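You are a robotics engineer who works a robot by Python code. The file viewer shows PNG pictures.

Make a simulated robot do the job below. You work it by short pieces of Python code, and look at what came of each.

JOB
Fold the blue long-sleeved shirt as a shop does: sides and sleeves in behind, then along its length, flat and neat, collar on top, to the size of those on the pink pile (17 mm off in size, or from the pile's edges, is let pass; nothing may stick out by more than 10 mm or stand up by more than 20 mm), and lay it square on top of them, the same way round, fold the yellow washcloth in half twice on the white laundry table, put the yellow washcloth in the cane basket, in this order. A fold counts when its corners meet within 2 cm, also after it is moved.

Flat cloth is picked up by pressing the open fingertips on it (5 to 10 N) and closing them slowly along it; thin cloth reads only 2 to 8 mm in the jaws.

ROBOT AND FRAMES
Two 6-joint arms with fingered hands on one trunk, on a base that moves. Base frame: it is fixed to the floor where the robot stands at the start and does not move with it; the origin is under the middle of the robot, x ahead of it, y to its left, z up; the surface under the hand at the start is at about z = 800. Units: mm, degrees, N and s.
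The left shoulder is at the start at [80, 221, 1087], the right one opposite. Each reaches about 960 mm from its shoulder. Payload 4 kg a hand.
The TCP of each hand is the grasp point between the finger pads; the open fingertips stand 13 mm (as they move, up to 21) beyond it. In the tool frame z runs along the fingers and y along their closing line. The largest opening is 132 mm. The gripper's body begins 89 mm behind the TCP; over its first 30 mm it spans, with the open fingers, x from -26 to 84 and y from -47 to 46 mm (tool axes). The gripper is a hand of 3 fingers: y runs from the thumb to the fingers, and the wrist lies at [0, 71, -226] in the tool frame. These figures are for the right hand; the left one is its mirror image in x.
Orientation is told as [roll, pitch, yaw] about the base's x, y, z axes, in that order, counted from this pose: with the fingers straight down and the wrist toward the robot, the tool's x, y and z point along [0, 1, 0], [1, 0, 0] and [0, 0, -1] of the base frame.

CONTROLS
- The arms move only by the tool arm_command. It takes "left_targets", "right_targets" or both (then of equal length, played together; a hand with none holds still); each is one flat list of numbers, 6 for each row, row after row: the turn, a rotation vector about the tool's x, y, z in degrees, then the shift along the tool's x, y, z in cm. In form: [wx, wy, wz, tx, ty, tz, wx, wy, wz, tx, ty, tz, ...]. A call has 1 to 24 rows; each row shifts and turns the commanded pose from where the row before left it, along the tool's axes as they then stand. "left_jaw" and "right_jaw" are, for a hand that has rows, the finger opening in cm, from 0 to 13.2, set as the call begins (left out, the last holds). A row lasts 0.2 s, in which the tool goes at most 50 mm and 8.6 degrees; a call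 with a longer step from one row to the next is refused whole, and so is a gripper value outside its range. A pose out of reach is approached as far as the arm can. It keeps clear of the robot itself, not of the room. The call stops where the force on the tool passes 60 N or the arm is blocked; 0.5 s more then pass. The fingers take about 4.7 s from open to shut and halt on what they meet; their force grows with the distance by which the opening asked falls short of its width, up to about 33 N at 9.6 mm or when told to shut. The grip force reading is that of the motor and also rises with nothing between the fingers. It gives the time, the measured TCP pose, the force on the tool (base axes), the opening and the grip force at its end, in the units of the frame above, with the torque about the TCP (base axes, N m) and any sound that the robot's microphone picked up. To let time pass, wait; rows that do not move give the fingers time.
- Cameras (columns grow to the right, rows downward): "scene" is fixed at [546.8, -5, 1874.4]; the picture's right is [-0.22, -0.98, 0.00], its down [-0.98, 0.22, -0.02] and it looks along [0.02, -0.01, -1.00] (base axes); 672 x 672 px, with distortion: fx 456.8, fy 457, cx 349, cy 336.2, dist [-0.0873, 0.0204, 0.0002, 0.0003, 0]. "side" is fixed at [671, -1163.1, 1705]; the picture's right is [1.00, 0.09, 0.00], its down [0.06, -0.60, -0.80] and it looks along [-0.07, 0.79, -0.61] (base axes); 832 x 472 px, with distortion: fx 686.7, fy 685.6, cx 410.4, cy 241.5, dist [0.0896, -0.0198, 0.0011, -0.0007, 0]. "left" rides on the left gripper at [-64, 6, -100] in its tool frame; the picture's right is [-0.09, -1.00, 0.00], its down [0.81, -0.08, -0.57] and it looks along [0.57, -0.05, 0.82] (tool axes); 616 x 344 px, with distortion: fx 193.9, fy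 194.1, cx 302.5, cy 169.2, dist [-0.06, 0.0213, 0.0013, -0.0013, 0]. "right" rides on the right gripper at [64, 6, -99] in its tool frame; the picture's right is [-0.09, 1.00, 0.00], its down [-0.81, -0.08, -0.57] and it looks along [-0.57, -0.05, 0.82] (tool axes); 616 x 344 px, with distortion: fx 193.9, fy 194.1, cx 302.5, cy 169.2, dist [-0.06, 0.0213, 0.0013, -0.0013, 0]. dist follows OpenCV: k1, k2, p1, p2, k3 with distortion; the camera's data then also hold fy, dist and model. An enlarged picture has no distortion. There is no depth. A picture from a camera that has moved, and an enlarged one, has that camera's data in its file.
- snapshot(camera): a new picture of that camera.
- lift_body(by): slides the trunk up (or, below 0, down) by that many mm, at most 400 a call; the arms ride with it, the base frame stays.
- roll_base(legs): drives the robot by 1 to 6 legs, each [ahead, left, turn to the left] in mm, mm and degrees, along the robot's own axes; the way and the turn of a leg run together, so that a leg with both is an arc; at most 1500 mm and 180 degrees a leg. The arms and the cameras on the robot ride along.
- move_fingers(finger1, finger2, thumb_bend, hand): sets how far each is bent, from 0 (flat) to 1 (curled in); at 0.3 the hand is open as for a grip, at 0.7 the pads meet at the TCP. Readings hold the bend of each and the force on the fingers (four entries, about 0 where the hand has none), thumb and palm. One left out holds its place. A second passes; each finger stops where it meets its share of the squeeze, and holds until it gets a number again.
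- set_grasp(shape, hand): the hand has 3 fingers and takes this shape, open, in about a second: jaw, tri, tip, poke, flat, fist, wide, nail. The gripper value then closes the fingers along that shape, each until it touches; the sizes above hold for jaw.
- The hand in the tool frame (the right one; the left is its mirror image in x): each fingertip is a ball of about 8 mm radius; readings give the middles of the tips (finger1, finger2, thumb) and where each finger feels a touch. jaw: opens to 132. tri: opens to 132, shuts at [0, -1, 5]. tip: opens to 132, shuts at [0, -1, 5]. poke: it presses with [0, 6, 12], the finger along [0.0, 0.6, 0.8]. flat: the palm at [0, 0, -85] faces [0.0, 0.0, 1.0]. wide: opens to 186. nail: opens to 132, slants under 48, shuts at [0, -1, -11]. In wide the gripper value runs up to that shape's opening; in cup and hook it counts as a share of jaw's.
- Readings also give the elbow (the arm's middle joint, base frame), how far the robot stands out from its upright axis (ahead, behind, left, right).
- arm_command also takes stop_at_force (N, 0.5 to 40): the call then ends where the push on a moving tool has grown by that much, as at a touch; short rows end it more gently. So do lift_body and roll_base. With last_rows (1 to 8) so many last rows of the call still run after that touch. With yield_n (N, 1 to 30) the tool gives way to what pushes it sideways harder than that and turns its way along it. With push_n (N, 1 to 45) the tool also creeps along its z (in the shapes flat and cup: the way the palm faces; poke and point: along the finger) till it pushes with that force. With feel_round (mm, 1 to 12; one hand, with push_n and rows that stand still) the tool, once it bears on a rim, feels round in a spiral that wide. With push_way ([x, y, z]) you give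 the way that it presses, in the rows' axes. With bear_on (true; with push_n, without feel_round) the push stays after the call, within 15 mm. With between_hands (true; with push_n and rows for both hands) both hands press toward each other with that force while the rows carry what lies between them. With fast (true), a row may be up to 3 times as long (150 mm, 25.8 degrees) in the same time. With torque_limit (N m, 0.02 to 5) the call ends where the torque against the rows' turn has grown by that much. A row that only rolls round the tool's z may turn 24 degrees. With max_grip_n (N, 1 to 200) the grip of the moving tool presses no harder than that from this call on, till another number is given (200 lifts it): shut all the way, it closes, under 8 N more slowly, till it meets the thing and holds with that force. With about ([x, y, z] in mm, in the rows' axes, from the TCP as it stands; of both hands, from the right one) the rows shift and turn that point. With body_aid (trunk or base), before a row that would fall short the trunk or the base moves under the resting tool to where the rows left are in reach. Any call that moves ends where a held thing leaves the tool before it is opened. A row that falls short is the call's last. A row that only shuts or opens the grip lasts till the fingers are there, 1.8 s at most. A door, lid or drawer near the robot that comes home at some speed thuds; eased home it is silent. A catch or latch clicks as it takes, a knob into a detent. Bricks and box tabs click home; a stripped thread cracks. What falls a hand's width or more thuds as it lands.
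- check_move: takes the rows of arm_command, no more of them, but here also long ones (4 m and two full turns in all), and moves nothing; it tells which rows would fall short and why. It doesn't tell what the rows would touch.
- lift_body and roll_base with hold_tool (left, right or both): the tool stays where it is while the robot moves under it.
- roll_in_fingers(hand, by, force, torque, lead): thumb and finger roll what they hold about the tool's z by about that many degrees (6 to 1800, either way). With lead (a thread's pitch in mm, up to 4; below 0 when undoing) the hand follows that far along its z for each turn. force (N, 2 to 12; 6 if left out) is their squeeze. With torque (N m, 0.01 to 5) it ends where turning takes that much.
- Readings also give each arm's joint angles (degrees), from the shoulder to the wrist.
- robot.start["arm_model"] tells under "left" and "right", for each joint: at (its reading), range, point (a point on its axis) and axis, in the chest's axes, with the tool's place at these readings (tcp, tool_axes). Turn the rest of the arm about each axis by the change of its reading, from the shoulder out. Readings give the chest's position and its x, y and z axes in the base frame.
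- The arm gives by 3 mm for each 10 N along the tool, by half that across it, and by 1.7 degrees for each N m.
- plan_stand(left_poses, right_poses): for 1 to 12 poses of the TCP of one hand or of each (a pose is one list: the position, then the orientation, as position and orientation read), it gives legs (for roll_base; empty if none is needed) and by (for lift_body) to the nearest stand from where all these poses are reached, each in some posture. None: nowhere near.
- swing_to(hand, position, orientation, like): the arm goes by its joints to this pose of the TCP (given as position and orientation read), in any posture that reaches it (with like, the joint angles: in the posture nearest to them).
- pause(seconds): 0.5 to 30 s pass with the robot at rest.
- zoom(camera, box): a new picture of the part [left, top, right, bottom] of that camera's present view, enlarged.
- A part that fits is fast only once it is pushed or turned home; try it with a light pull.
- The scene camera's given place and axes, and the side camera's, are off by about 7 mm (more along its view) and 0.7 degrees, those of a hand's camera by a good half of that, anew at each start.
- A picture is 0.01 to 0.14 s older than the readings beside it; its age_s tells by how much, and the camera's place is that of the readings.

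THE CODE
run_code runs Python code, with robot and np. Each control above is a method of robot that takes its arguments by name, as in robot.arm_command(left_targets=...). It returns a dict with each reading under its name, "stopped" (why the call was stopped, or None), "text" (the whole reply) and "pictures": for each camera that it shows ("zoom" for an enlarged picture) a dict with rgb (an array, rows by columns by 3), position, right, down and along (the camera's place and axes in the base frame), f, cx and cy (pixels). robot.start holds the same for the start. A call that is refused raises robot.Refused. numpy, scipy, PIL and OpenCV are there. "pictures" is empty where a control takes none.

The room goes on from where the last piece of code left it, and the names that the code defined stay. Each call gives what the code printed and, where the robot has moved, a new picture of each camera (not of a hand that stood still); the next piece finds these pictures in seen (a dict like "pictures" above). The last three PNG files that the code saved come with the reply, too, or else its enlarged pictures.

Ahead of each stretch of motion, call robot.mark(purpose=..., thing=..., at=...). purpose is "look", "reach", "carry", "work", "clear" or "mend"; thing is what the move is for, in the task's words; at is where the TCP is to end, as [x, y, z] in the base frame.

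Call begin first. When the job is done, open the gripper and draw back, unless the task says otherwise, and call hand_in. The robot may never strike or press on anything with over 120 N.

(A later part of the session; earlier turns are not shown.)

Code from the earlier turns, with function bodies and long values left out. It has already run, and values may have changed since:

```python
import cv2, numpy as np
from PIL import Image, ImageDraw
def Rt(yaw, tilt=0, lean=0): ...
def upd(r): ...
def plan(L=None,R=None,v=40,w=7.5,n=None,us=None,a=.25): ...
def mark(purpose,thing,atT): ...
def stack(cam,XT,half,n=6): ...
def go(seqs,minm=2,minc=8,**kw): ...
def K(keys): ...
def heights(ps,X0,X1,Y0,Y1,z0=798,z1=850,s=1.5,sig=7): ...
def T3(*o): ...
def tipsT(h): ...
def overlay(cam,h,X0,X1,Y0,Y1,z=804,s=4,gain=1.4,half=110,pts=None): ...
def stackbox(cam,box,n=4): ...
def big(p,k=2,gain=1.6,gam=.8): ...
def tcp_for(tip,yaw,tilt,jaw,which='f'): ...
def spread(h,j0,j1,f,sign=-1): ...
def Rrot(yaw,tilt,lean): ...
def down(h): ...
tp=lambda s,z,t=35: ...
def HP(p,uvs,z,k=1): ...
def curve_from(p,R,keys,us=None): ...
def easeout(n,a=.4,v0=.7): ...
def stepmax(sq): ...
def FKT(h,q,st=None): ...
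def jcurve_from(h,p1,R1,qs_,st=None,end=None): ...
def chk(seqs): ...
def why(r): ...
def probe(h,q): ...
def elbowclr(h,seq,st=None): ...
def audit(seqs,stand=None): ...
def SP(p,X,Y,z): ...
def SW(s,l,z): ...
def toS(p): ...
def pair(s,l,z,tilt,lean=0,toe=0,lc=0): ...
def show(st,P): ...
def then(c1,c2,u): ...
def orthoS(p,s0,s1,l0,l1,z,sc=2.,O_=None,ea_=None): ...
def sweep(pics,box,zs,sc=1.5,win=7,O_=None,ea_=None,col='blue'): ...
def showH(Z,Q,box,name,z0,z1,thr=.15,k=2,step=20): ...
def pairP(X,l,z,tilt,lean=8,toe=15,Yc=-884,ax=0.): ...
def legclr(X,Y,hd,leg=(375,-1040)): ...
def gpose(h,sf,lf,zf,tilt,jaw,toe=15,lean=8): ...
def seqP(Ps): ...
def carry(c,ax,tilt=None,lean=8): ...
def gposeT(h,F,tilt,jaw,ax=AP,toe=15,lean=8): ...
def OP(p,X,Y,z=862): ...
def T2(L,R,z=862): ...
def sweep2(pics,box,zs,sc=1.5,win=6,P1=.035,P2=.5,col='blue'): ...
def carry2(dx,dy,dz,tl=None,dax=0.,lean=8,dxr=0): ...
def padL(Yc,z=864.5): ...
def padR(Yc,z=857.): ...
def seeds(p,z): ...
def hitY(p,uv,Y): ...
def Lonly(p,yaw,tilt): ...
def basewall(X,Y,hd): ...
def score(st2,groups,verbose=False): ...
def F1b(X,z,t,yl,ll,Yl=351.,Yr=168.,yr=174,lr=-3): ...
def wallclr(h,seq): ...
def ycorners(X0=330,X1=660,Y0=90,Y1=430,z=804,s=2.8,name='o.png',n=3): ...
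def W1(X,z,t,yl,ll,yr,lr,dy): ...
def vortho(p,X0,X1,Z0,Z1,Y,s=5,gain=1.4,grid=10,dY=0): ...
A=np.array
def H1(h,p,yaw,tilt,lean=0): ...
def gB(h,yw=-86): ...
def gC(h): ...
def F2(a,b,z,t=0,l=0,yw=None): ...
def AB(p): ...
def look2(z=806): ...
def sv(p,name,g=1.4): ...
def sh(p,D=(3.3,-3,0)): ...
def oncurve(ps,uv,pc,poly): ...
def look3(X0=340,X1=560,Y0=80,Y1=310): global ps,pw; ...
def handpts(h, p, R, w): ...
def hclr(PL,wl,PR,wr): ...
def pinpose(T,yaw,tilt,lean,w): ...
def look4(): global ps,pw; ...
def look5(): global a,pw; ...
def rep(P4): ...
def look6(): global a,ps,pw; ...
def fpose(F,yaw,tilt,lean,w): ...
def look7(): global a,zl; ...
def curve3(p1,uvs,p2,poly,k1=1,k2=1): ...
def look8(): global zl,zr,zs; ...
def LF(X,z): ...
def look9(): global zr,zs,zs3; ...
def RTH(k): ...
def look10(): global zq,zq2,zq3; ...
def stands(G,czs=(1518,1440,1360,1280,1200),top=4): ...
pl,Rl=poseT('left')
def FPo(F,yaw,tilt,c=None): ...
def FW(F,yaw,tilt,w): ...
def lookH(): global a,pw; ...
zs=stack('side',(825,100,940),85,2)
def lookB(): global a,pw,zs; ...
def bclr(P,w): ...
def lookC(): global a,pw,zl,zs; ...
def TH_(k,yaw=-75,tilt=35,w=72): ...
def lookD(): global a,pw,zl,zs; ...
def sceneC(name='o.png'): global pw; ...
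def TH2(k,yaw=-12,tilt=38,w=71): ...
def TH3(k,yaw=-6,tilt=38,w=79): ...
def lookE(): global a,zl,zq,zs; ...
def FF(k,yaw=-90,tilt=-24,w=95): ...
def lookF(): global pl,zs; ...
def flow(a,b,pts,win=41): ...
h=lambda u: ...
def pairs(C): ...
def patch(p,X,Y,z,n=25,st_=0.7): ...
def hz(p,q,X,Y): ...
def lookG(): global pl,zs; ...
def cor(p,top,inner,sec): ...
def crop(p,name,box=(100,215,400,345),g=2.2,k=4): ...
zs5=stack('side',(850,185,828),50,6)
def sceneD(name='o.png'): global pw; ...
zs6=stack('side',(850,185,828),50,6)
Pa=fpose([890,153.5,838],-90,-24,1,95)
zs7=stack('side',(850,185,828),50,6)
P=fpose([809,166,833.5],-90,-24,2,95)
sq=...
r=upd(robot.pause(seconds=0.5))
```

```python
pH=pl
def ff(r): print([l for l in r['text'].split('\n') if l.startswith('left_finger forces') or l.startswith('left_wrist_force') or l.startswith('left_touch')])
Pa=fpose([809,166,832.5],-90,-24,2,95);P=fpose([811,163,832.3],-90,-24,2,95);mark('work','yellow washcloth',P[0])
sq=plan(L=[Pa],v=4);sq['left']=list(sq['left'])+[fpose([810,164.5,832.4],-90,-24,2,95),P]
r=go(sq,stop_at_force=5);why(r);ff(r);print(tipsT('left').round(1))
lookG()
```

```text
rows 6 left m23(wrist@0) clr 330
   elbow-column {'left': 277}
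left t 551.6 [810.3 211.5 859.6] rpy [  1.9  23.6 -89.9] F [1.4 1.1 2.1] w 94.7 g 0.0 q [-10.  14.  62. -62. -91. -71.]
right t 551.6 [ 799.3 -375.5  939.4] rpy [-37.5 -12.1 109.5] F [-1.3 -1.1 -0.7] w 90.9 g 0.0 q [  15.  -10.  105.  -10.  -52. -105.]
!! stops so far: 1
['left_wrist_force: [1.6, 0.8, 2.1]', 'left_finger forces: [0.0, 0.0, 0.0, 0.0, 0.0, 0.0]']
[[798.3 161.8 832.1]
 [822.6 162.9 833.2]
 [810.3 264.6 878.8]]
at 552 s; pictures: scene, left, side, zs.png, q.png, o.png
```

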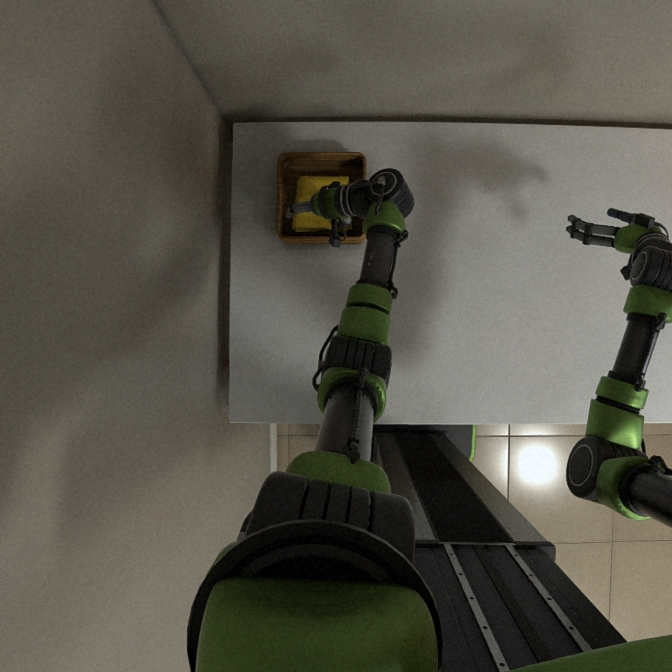

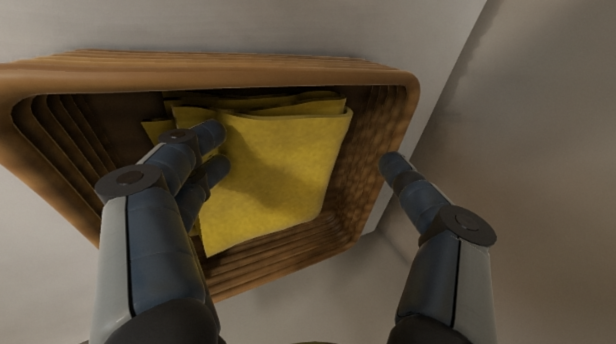

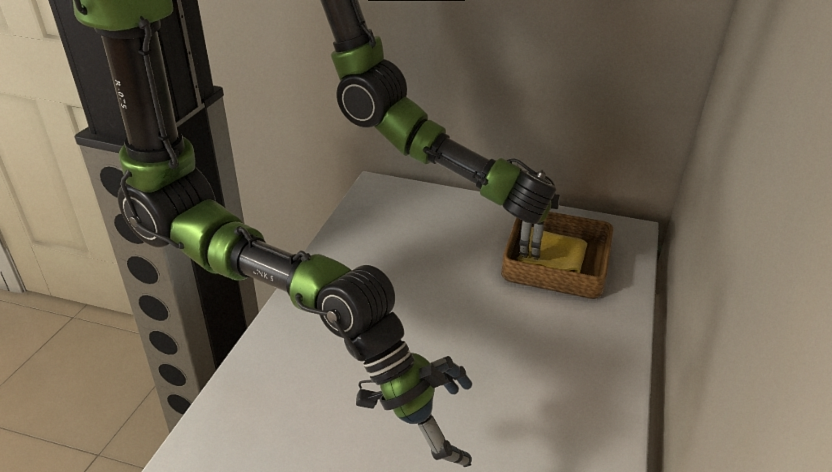

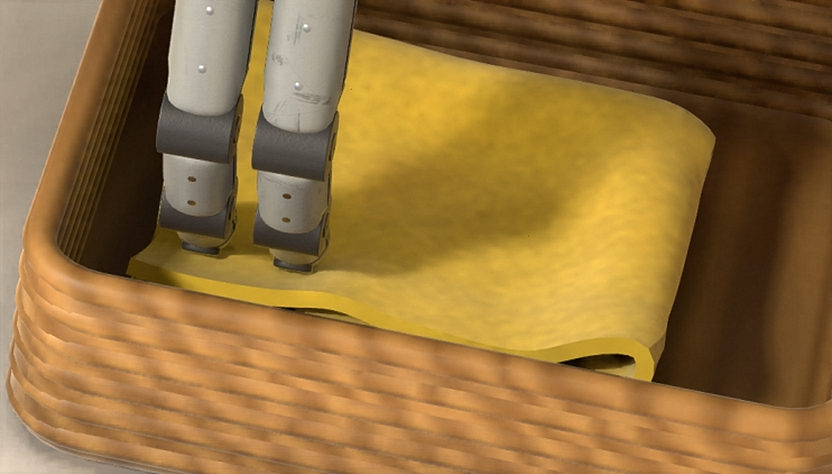

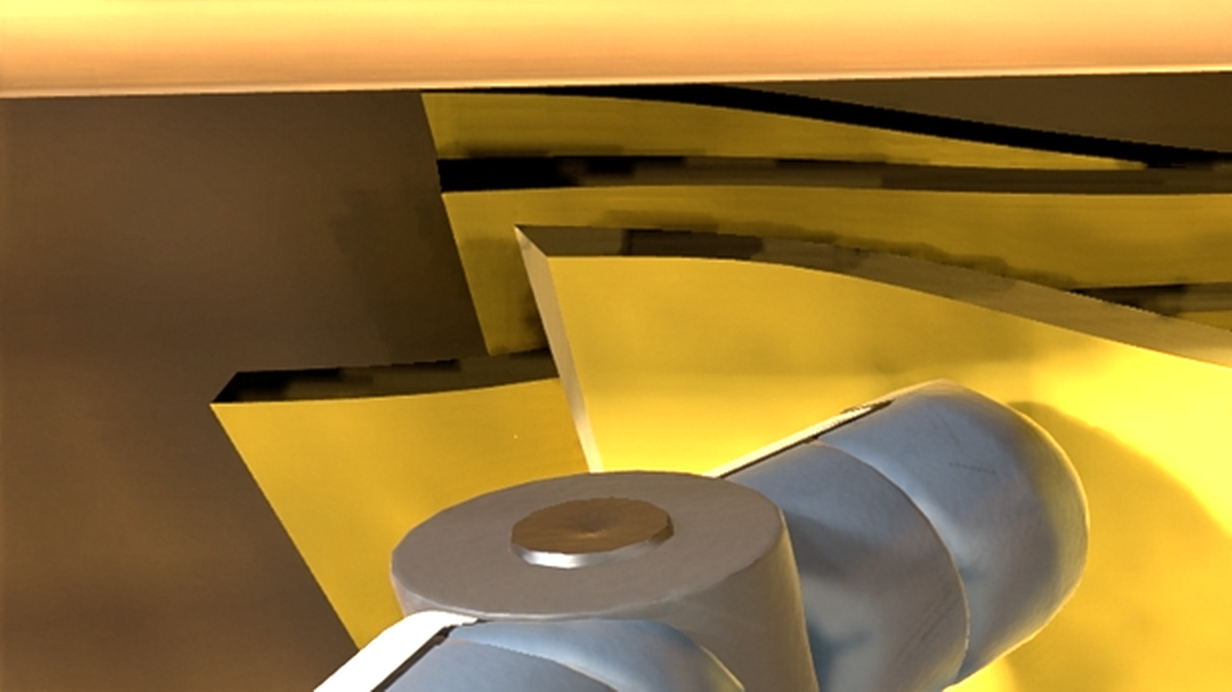

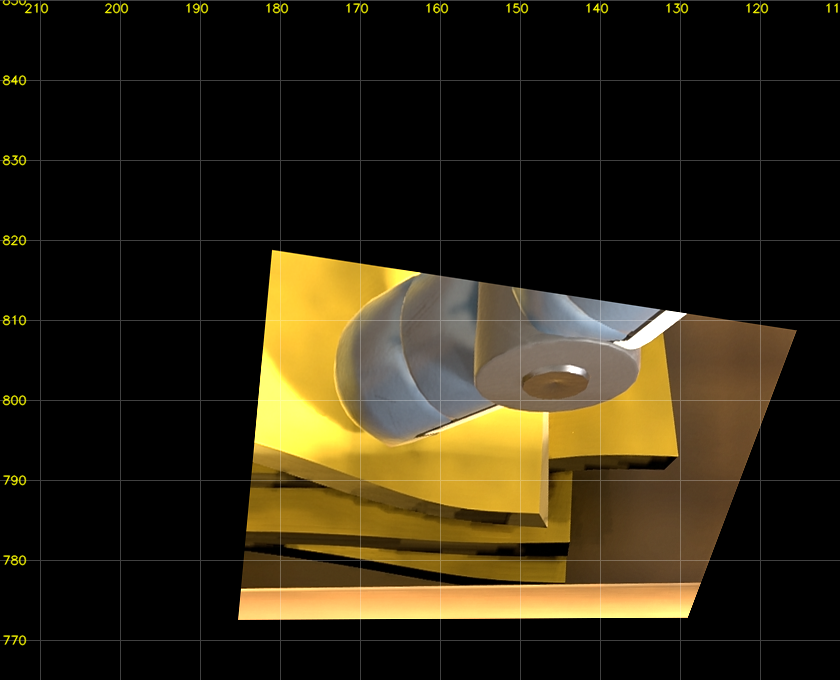

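```python
Pa=fpose([815,163.5,832.5],-90,-24,2,95);mark('work','yellow washcloth',Pa[0])
P=fpose([812,163.5,852],-90,-24,-2,95)
sq={'left':[fpose([812.5,163.2,832.5],-90,-24,2,95),Pa,Pa,fpose([815,163.5,836],-90,-24,2,95),fpose([815,163.5,843],-90,-24,1,95),P]}
r=go(sq);why(r);print(tipsT('left').round(1))
lookG()
def F1(k,lean=-10,tilt=-24,yaw=-90,w=95):
    R=Rt(yaw,tilt,lean);return (A(k,float)-R@A([-12.3,56.6,4.9]),R)
for ln in (-6,-10,-14):
    for k in ([779.5,151,831],[779.5,151,850],[790,150,831]): print(ln,k,bclr(F1(k,ln),95),end=' | ')
    print()
```

```text
rows 6 left m20(wrist@5) clr 330
   elbow-column {'left': 284}
left t 553.8 [813.  211.9 878.5] rpy [ -1.9  24.  -90.3] F [1.5 0.5 1.3] w 94.7 g 0.0 q [ -9.  15.  62. -62. -95. -76.]
right t 553.8 [ 799.3 -375.5  939.5] rpy [-37.5 -12.1 109.5] F [-1.3 -1.2 -0.7] w 90.9 g 0.0 q [  15.  -10.  105.  -10.  -52. -105.]
!! stops so far: 1
[[800.3 162.1 851.4]
 [824.6 163.8 851.1]
 [813.1 264.8 898.1]]
-6 [779.5, 151, 831] (3.8, 0, 8) | -6 [779.5, 151, 850] (3.8, 0, 8) | -6 [790, 150, 831] (9.7, 2, 10) | 
-10 [779.5, 151, 831] (3.8, 0, 8) | -10 [779.5, 151, 850] (3.8, 0, 8) | -10 [790, 150, 831] (9.8, 2, 10) | 
-14 [779.5, 151, 831] (3.8, 0, 8) | -14 [779.5, 151, 850] (3.8, 0, 8) | -14 [790, 150, 831] (10.0, 2, 10) | 
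at 554 s; pictures: scene, left, side, zs.png, q.png, o.png
```

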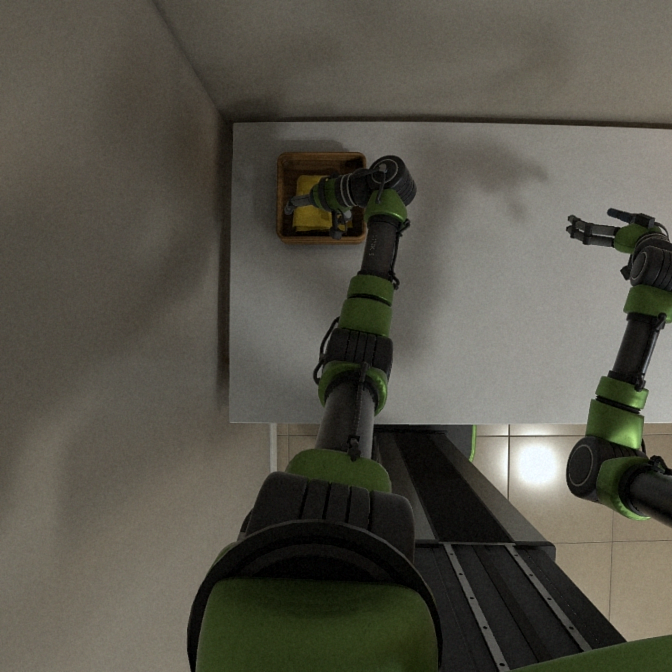

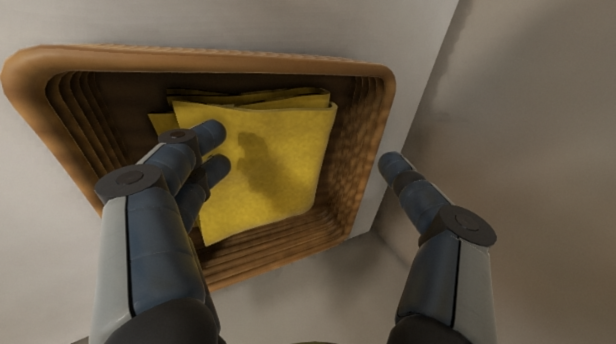

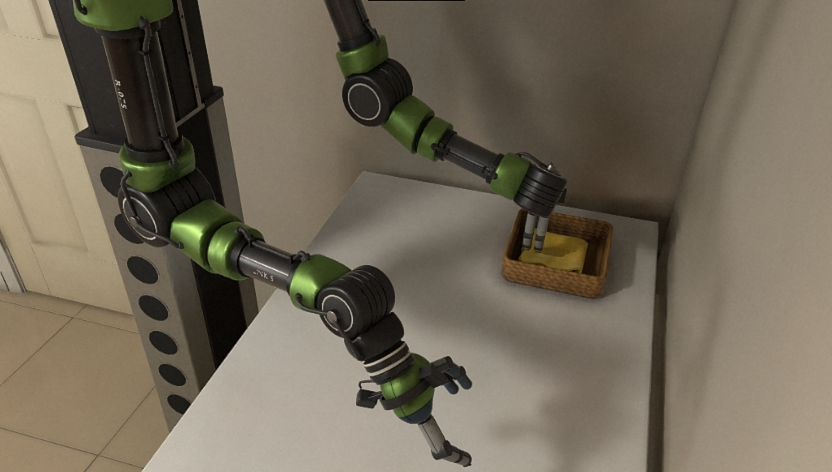

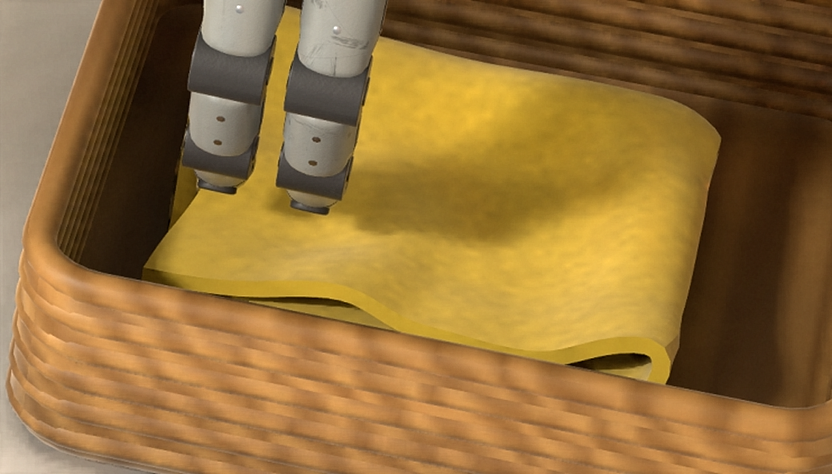

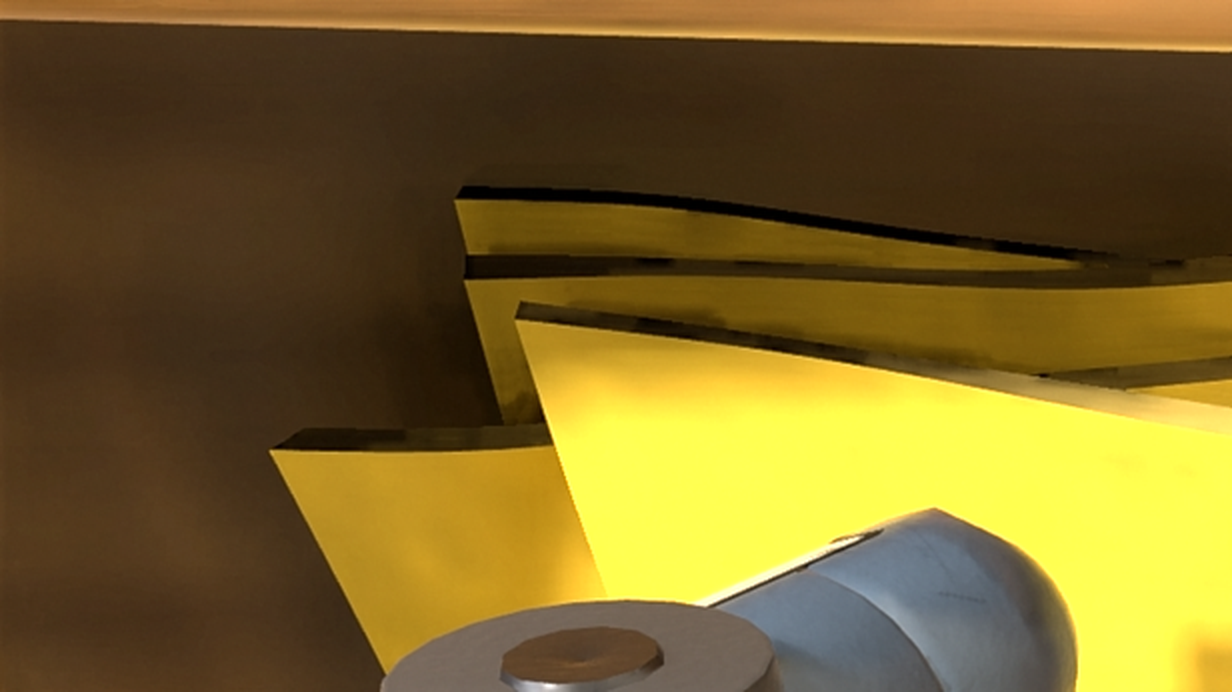

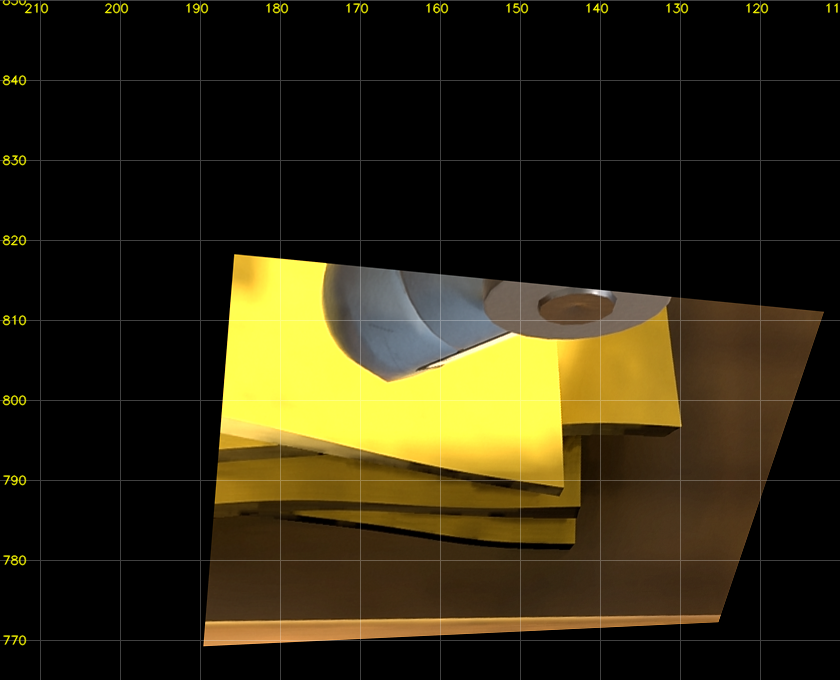

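```python
pI=pl;zs8=zs
print('top',HP(pI,[(514,319)],830,2),'inner',HP(pI,[(270,450)],821,2),'2nd',HP(pI,[(465,279)],820,2),'bottom',HP(pI,[(455,199)],812.5,2))
print('top tri',T3((sh(zs8),(143,266)),(pI,h((514,319)))))
P=F1([778.5,149,832],-8);mark('reach','yellow washcloth',P[0])
r=upd(robot.move_fingers(finger2=0.68,hand='left'));print([l for l in r['text'].split('\n') if l.startswith('left_bend') or l.startswith('left_fingertips')])
sq=plan(L=[F1([780,150,848],-7),F1([779,149,840],-8)],v=10)
print([bclr(Q,95)[0] for Q in sq['left']])
r=go(sq,stop_at_force=3);why(r);print(tipsT('left').round(1))
lookG()
```

```text
top [[787.6 145.4 830. ]] inner [[797.6 129.1 821. ]] 2nd [[787.6 141.9 820. ]] bottom [[784.3 141.4 812.5]]
top tri (array([788.9, 145.5, 828.9]), np.float64(1.0))
['left_bend: [0.41, 0.53, 0.41]', 'left_fingertips: [[-12.3, 56.6, 4.9], [11.5, 35.0, 7.9], [0.0, -56.3, 3.6]]']
[21.2, 13.7, 7.6, 4.4, 3.4, 3.3]
rows 6 left m16(wrist@3) clr 329
   elbow-column {'left': 290}
left t 557.1 [791.6 199.2 865.7] rpy [ -7.9  24.1 -90. ] F [2.  1.  1.7] w 97.3 g 0.0 q [-11.  17.  57. -60. -99. -76.]
right t 557.1 [ 799.3 -375.6  939.5] rpy [-37.5 -12.1 109.5] F [-1.  -1.4 -0.4] w 90.9 g 0.1 q [  15.  -10.  105.  -10.  -52. -105.]
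!! stops so far: 1
[[778.8 148.9 839.7]
 [802.8 191.4 855. ]
 [791.1 252.1 885.4]]
at 557 s; pictures: scene, left, side, zs.png, q.png, o.png
```

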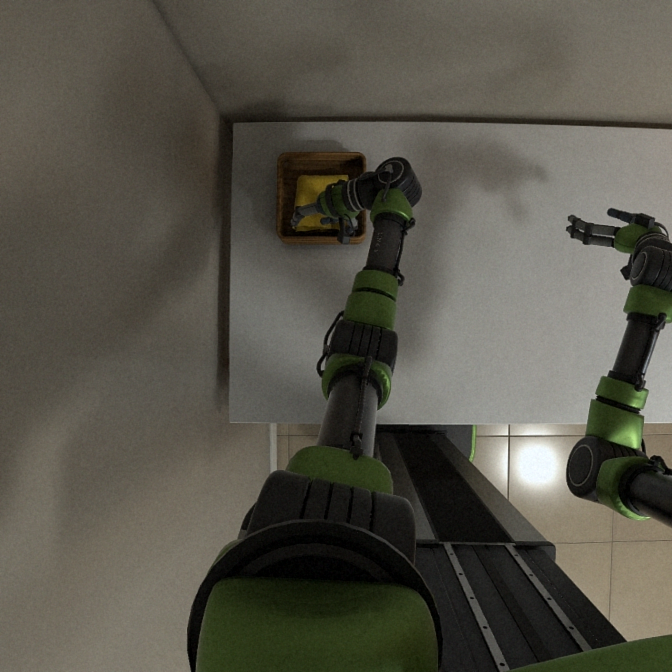

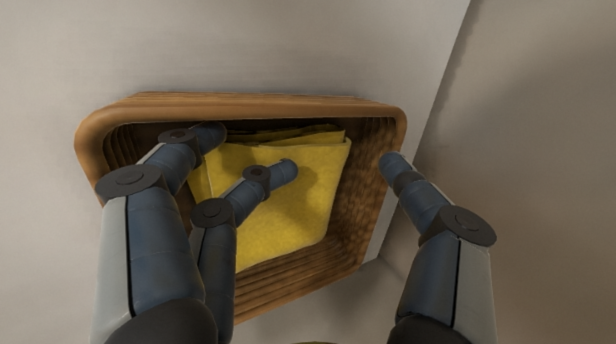

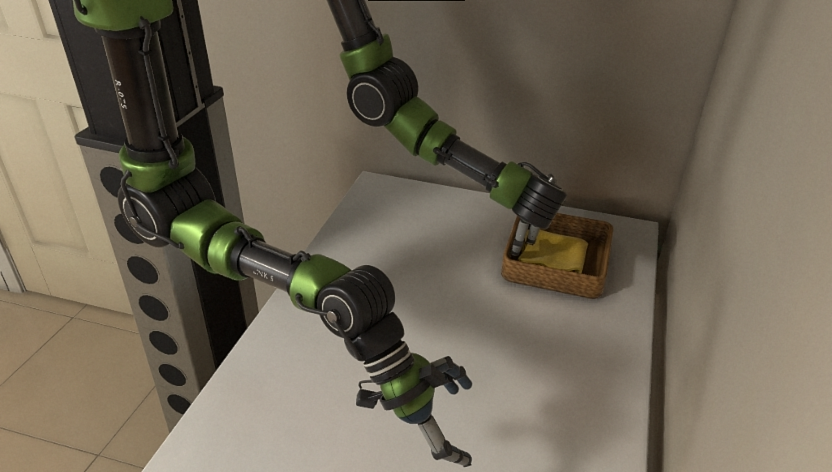

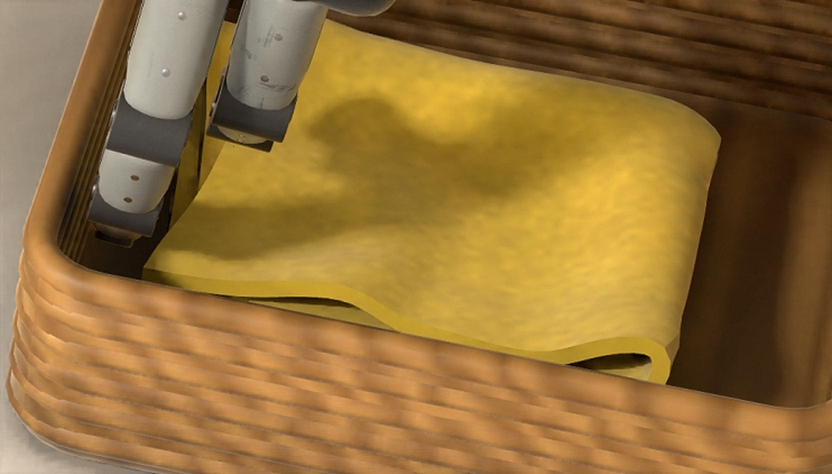

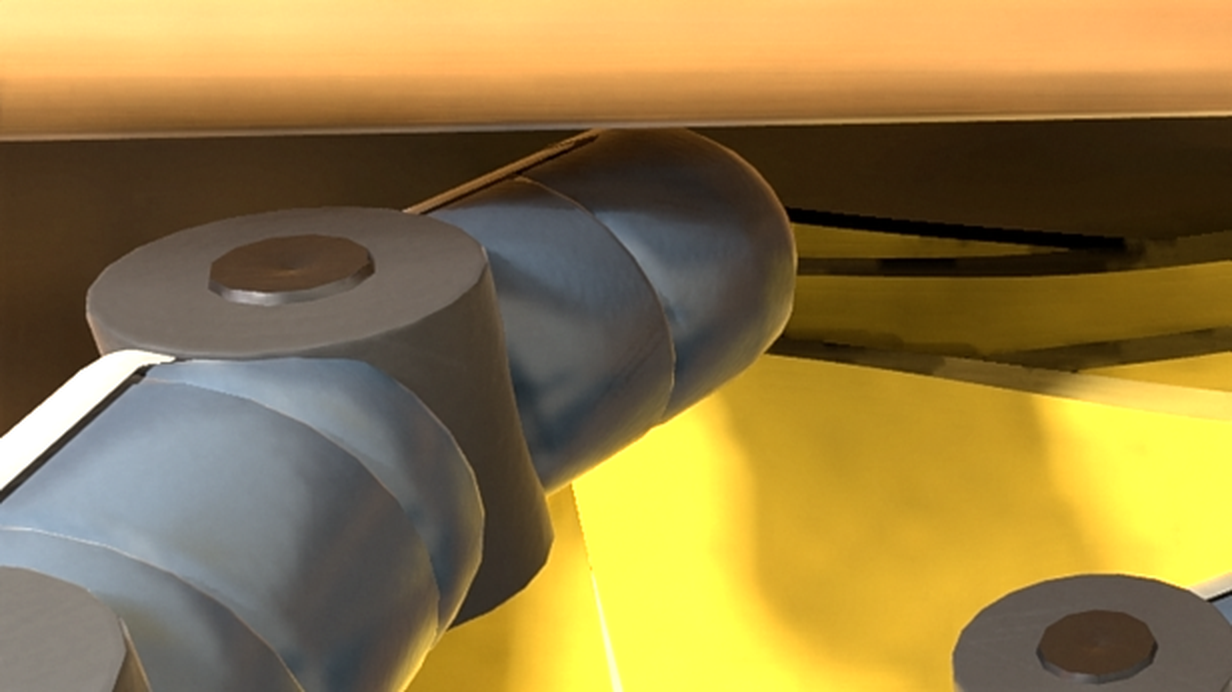

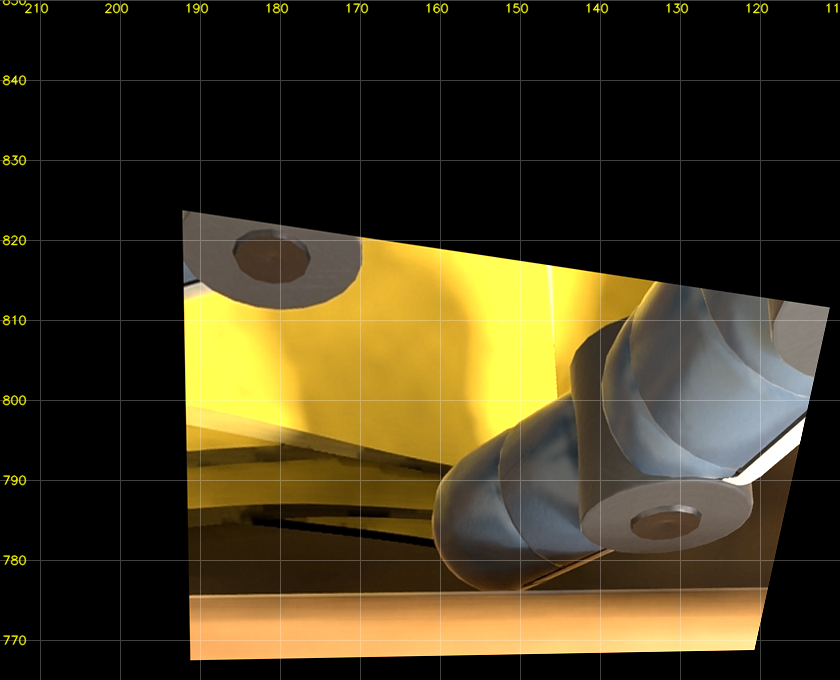

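```python
P=F1([785.5,147,829.5],-8);mark('work','yellow washcloth',P[0])
sq=plan(L=[F1([778.3,148,833],-8),F1([779,148,829.5],-8),P],v=3.5)
print([bclr(Q,95)[0] for Q in sq['left']])
r=go(sq,stop_at_force=3);why(r);print(tipsT('left').round(1))
lookG()
```

```text
[2.9, 2.6, 2.6, 3.2, 5.2, 6.8, 6.6]
rows 7 left m16(wrist@0) clr 329
   elbow-column {'left': 303}
left t 558.8 [798.3 197.8 855.4] rpy [ -8.5  24.2 -90.2] F [0.7 0.4 2.2] w 97.3 g 0.1 q [-11.  20.  51. -60. -98. -73.]
right t 558.8 [ 799.4 -375.6  939.4] rpy [-37.5 -12.1 109.5] F [-1.3 -1.4 -0.7] w 90.9 g 0.1 q [  15.  -10.  105.  -10.  -52. -105.]
!! stops so far: 1
[[785.3 147.5 829.4]
 [809.4 190.  844.6]
 [798.  250.6 875.2]]
at 559 s; pictures: scene, left, side, zs.png, q.png, o.png
```

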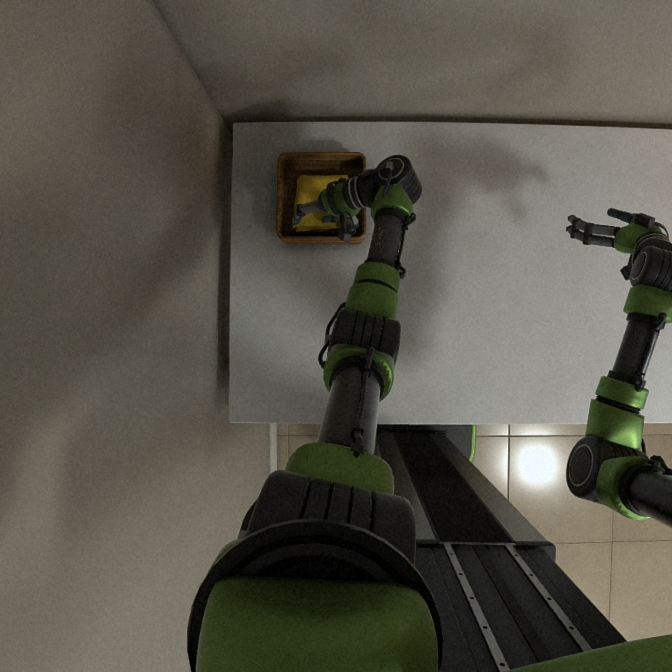

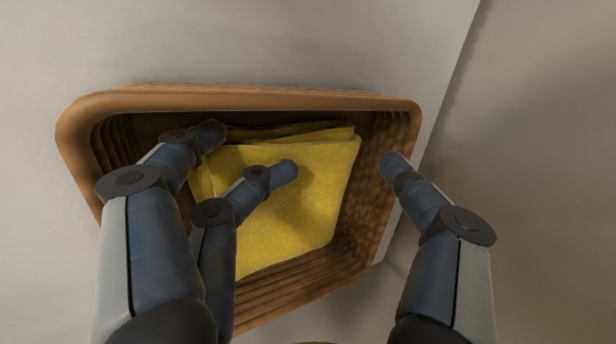

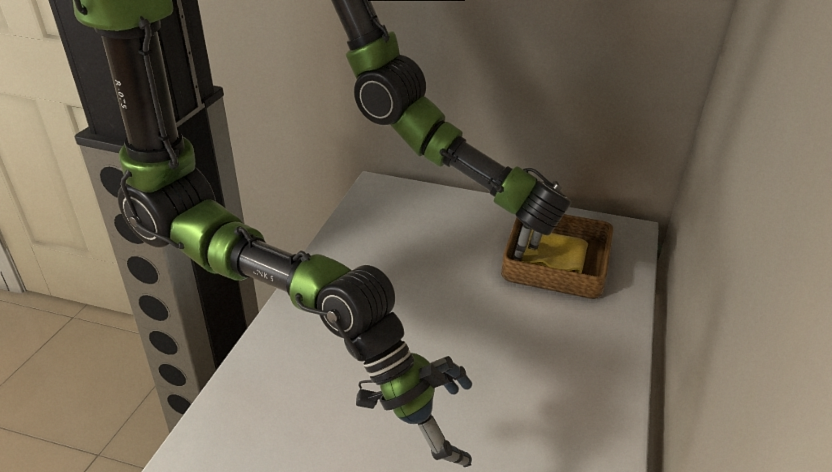

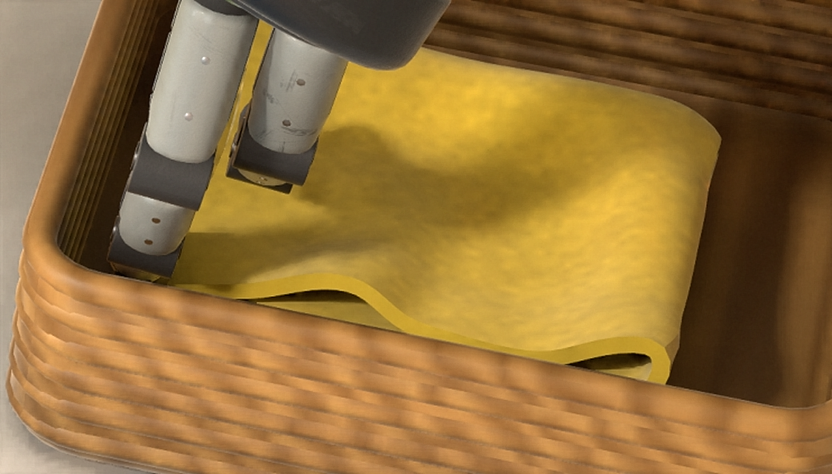

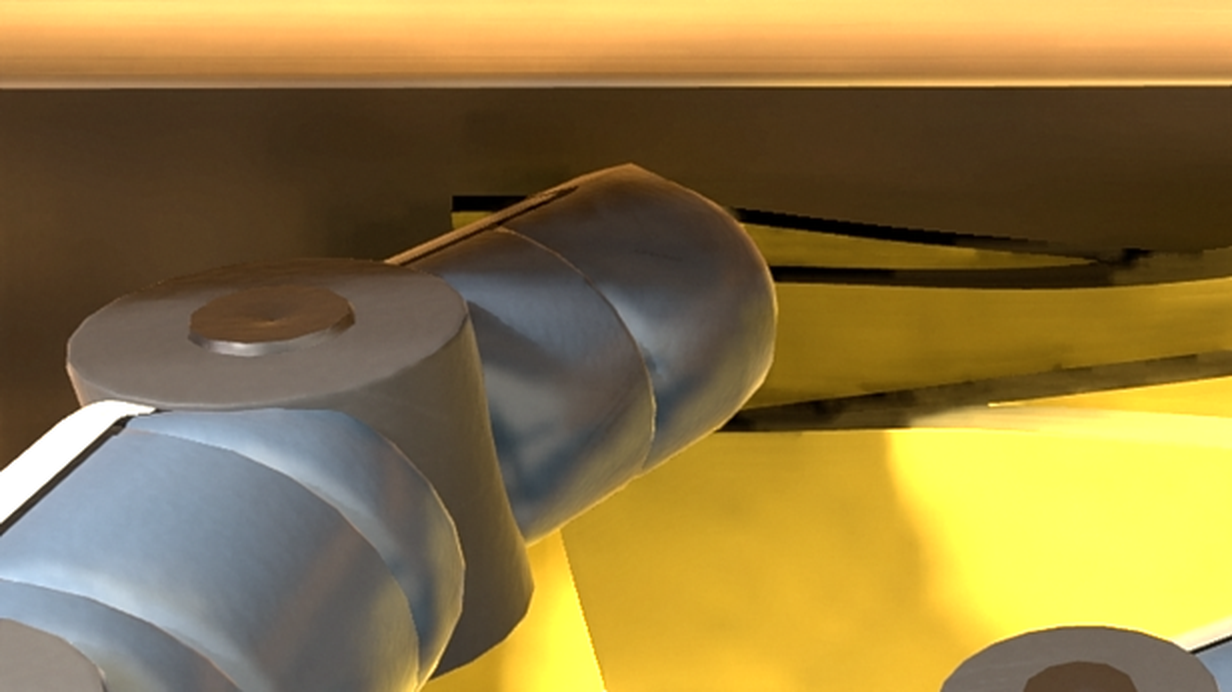

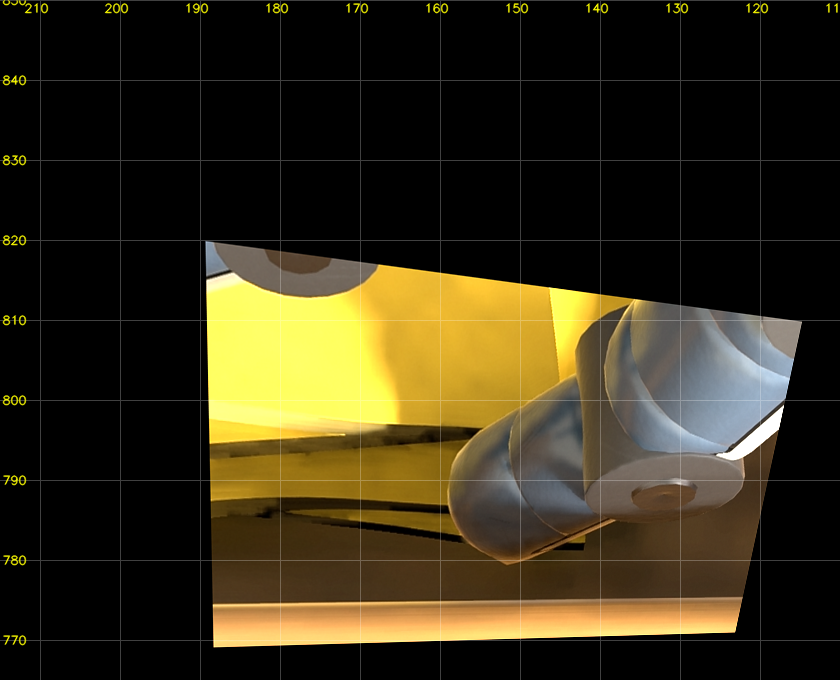

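```python
zs9=zs
P=F1([779.5,148,831],-8);mark('work','yellow washcloth',P[0])
r=go(plan(L=[P],v=3),stop_at_force=3);why(r);print(tipsT('left').round(1))
lookG()
Image.fromarray(np.vstack([crop(zs8,None,box=(100,235,400,335)),crop(zs9,None,box=(100,235,400,335)),crop(zs,None,box=(100,235,400,335))])).save('c.png')
```

```text
rows 3 left m17(wrist@2) clr 329
   elbow-column {'left': 308}
left t 559.8 [792.9 198.2 857.2] rpy [ -7.9  24.1 -90. ] F [1.4 0.9 1.6] w 97.3 g 0.0 q [-11.  18.  54. -60. -98. -74.]
right t 559.8 [ 799.2 -375.5  939.5] rpy [-37.5 -12.1 109.5] F [-1.3 -1.5 -0.8] w 90.9 g 0.1 q [  15.  -10.  105.  -10.  -52. -105.]
!! stops so far: 1
[[780.  147.8 831.2]
 [804.1 190.4 846.5]
 [792.4 251.  876.9]]
at 560 s; pictures: scene, left, side, q.png, o.png, c.png
```

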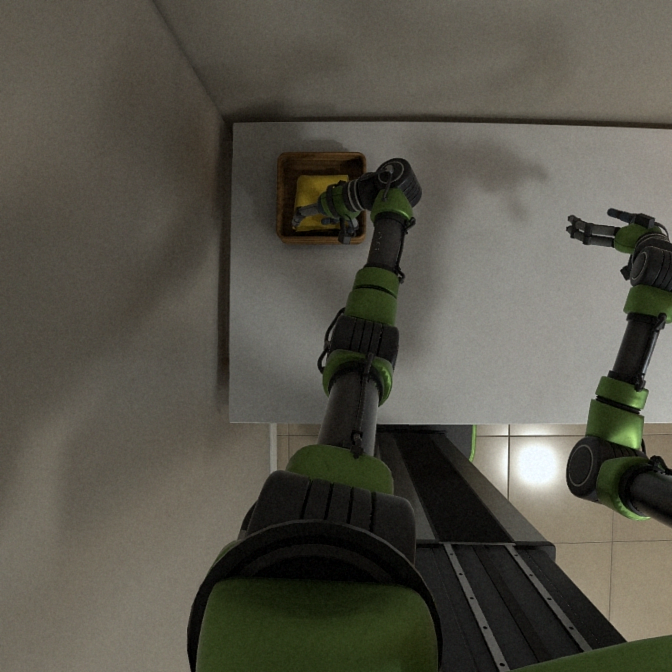

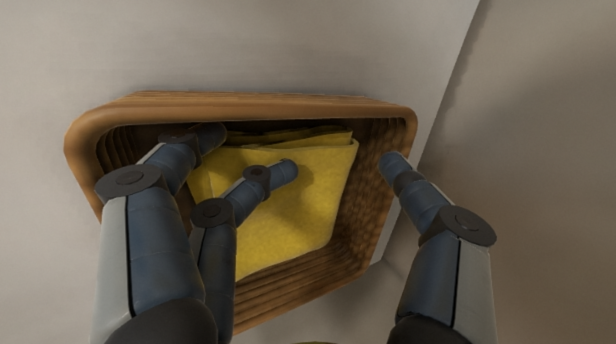

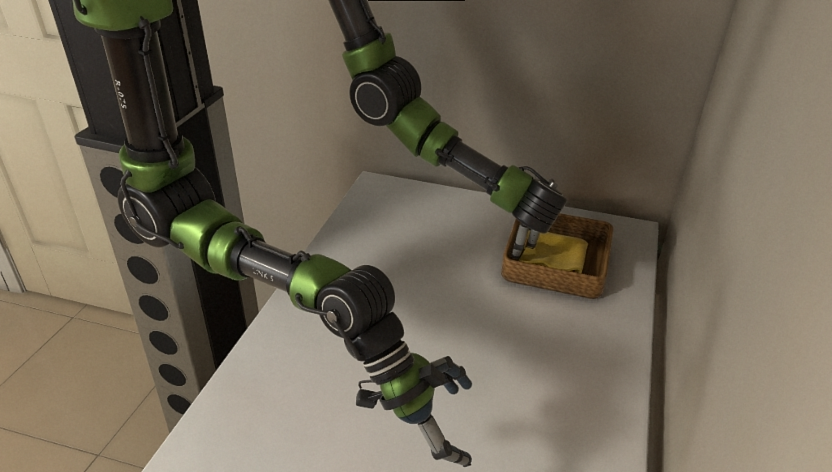

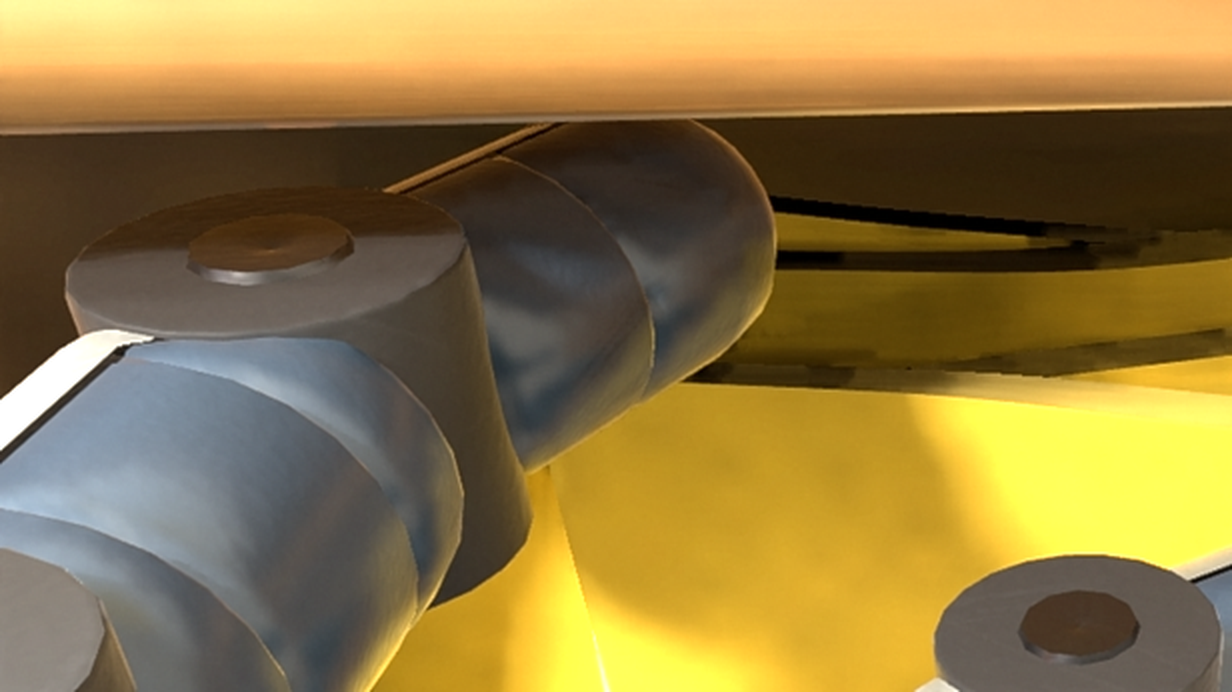

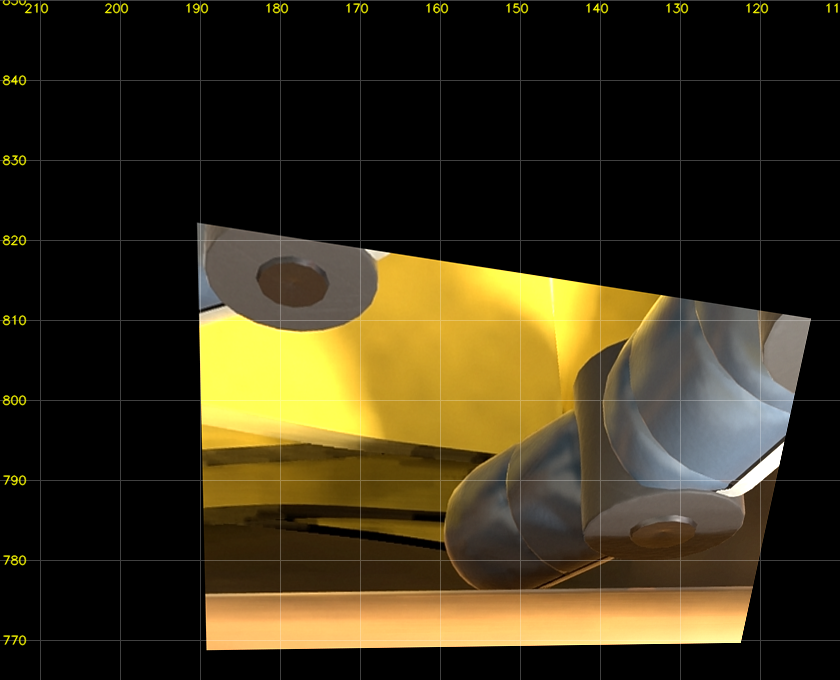

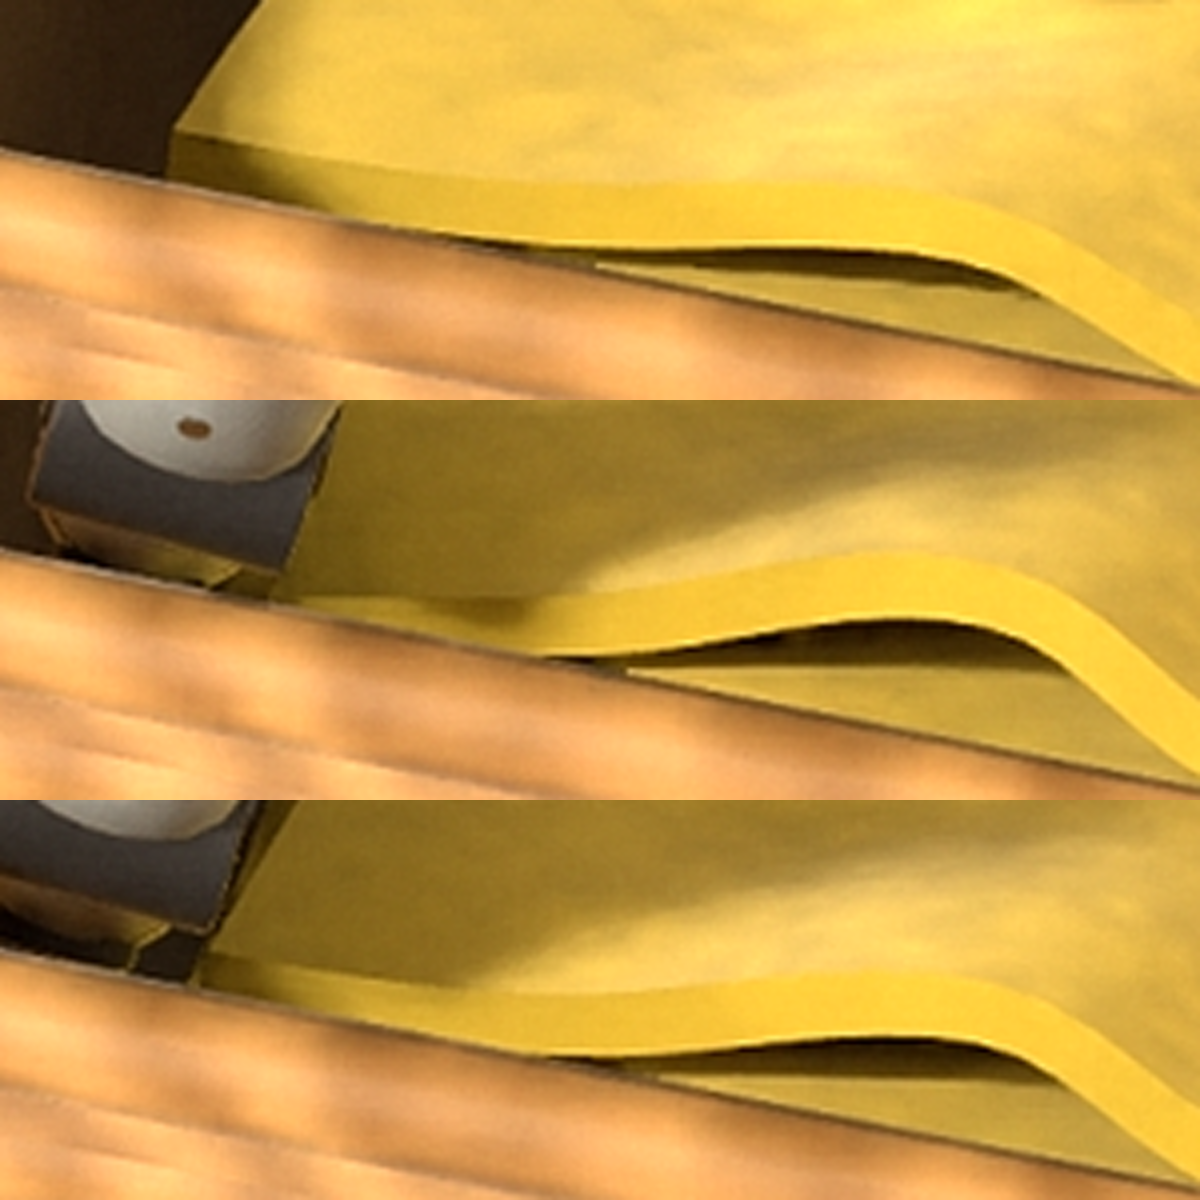

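```python
P=F1([790,145.5,830.5],-8);mark('work','yellow washcloth',P[0])
sq=plan(L=[F1([783,147.8,830],-8),P],v=3.5)
print([bclr(Q,95)[0] for Q in sq['left']])
r=go(sq,stop_at_force=3);why(r);print(tipsT('left').round(1))
lookG();zs10=zs
```

```text
[5.3, 7.4, 6.8, 5.7, 5.2]
rows 5 left m17(wrist@0) clr 329
   elbow-column {'left': 310}
left t 561.2 [802.2 195.8 856.2] rpy [ -8.   23.7 -90. ] F [0.7 1.2 1.7] w 97.3 g 0.1 q [-11.  20.  50. -59. -97. -73.]
right t 561.2 [ 799.3 -375.6  939.5] rpy [-37.5 -12.1 109.5] F [-1.2 -1.2 -0.5] w 90.9 g 0.1 q [  15.  -10.  105.  -10.  -52. -105.]
!! stops so far: 1
[[789.3 145.2 830.6]
 [813.4 187.9 845.5]
 [801.7 248.7 875.6]]
at 561 s; pictures: scene, left, side, zs.png, q.png, o.png
```

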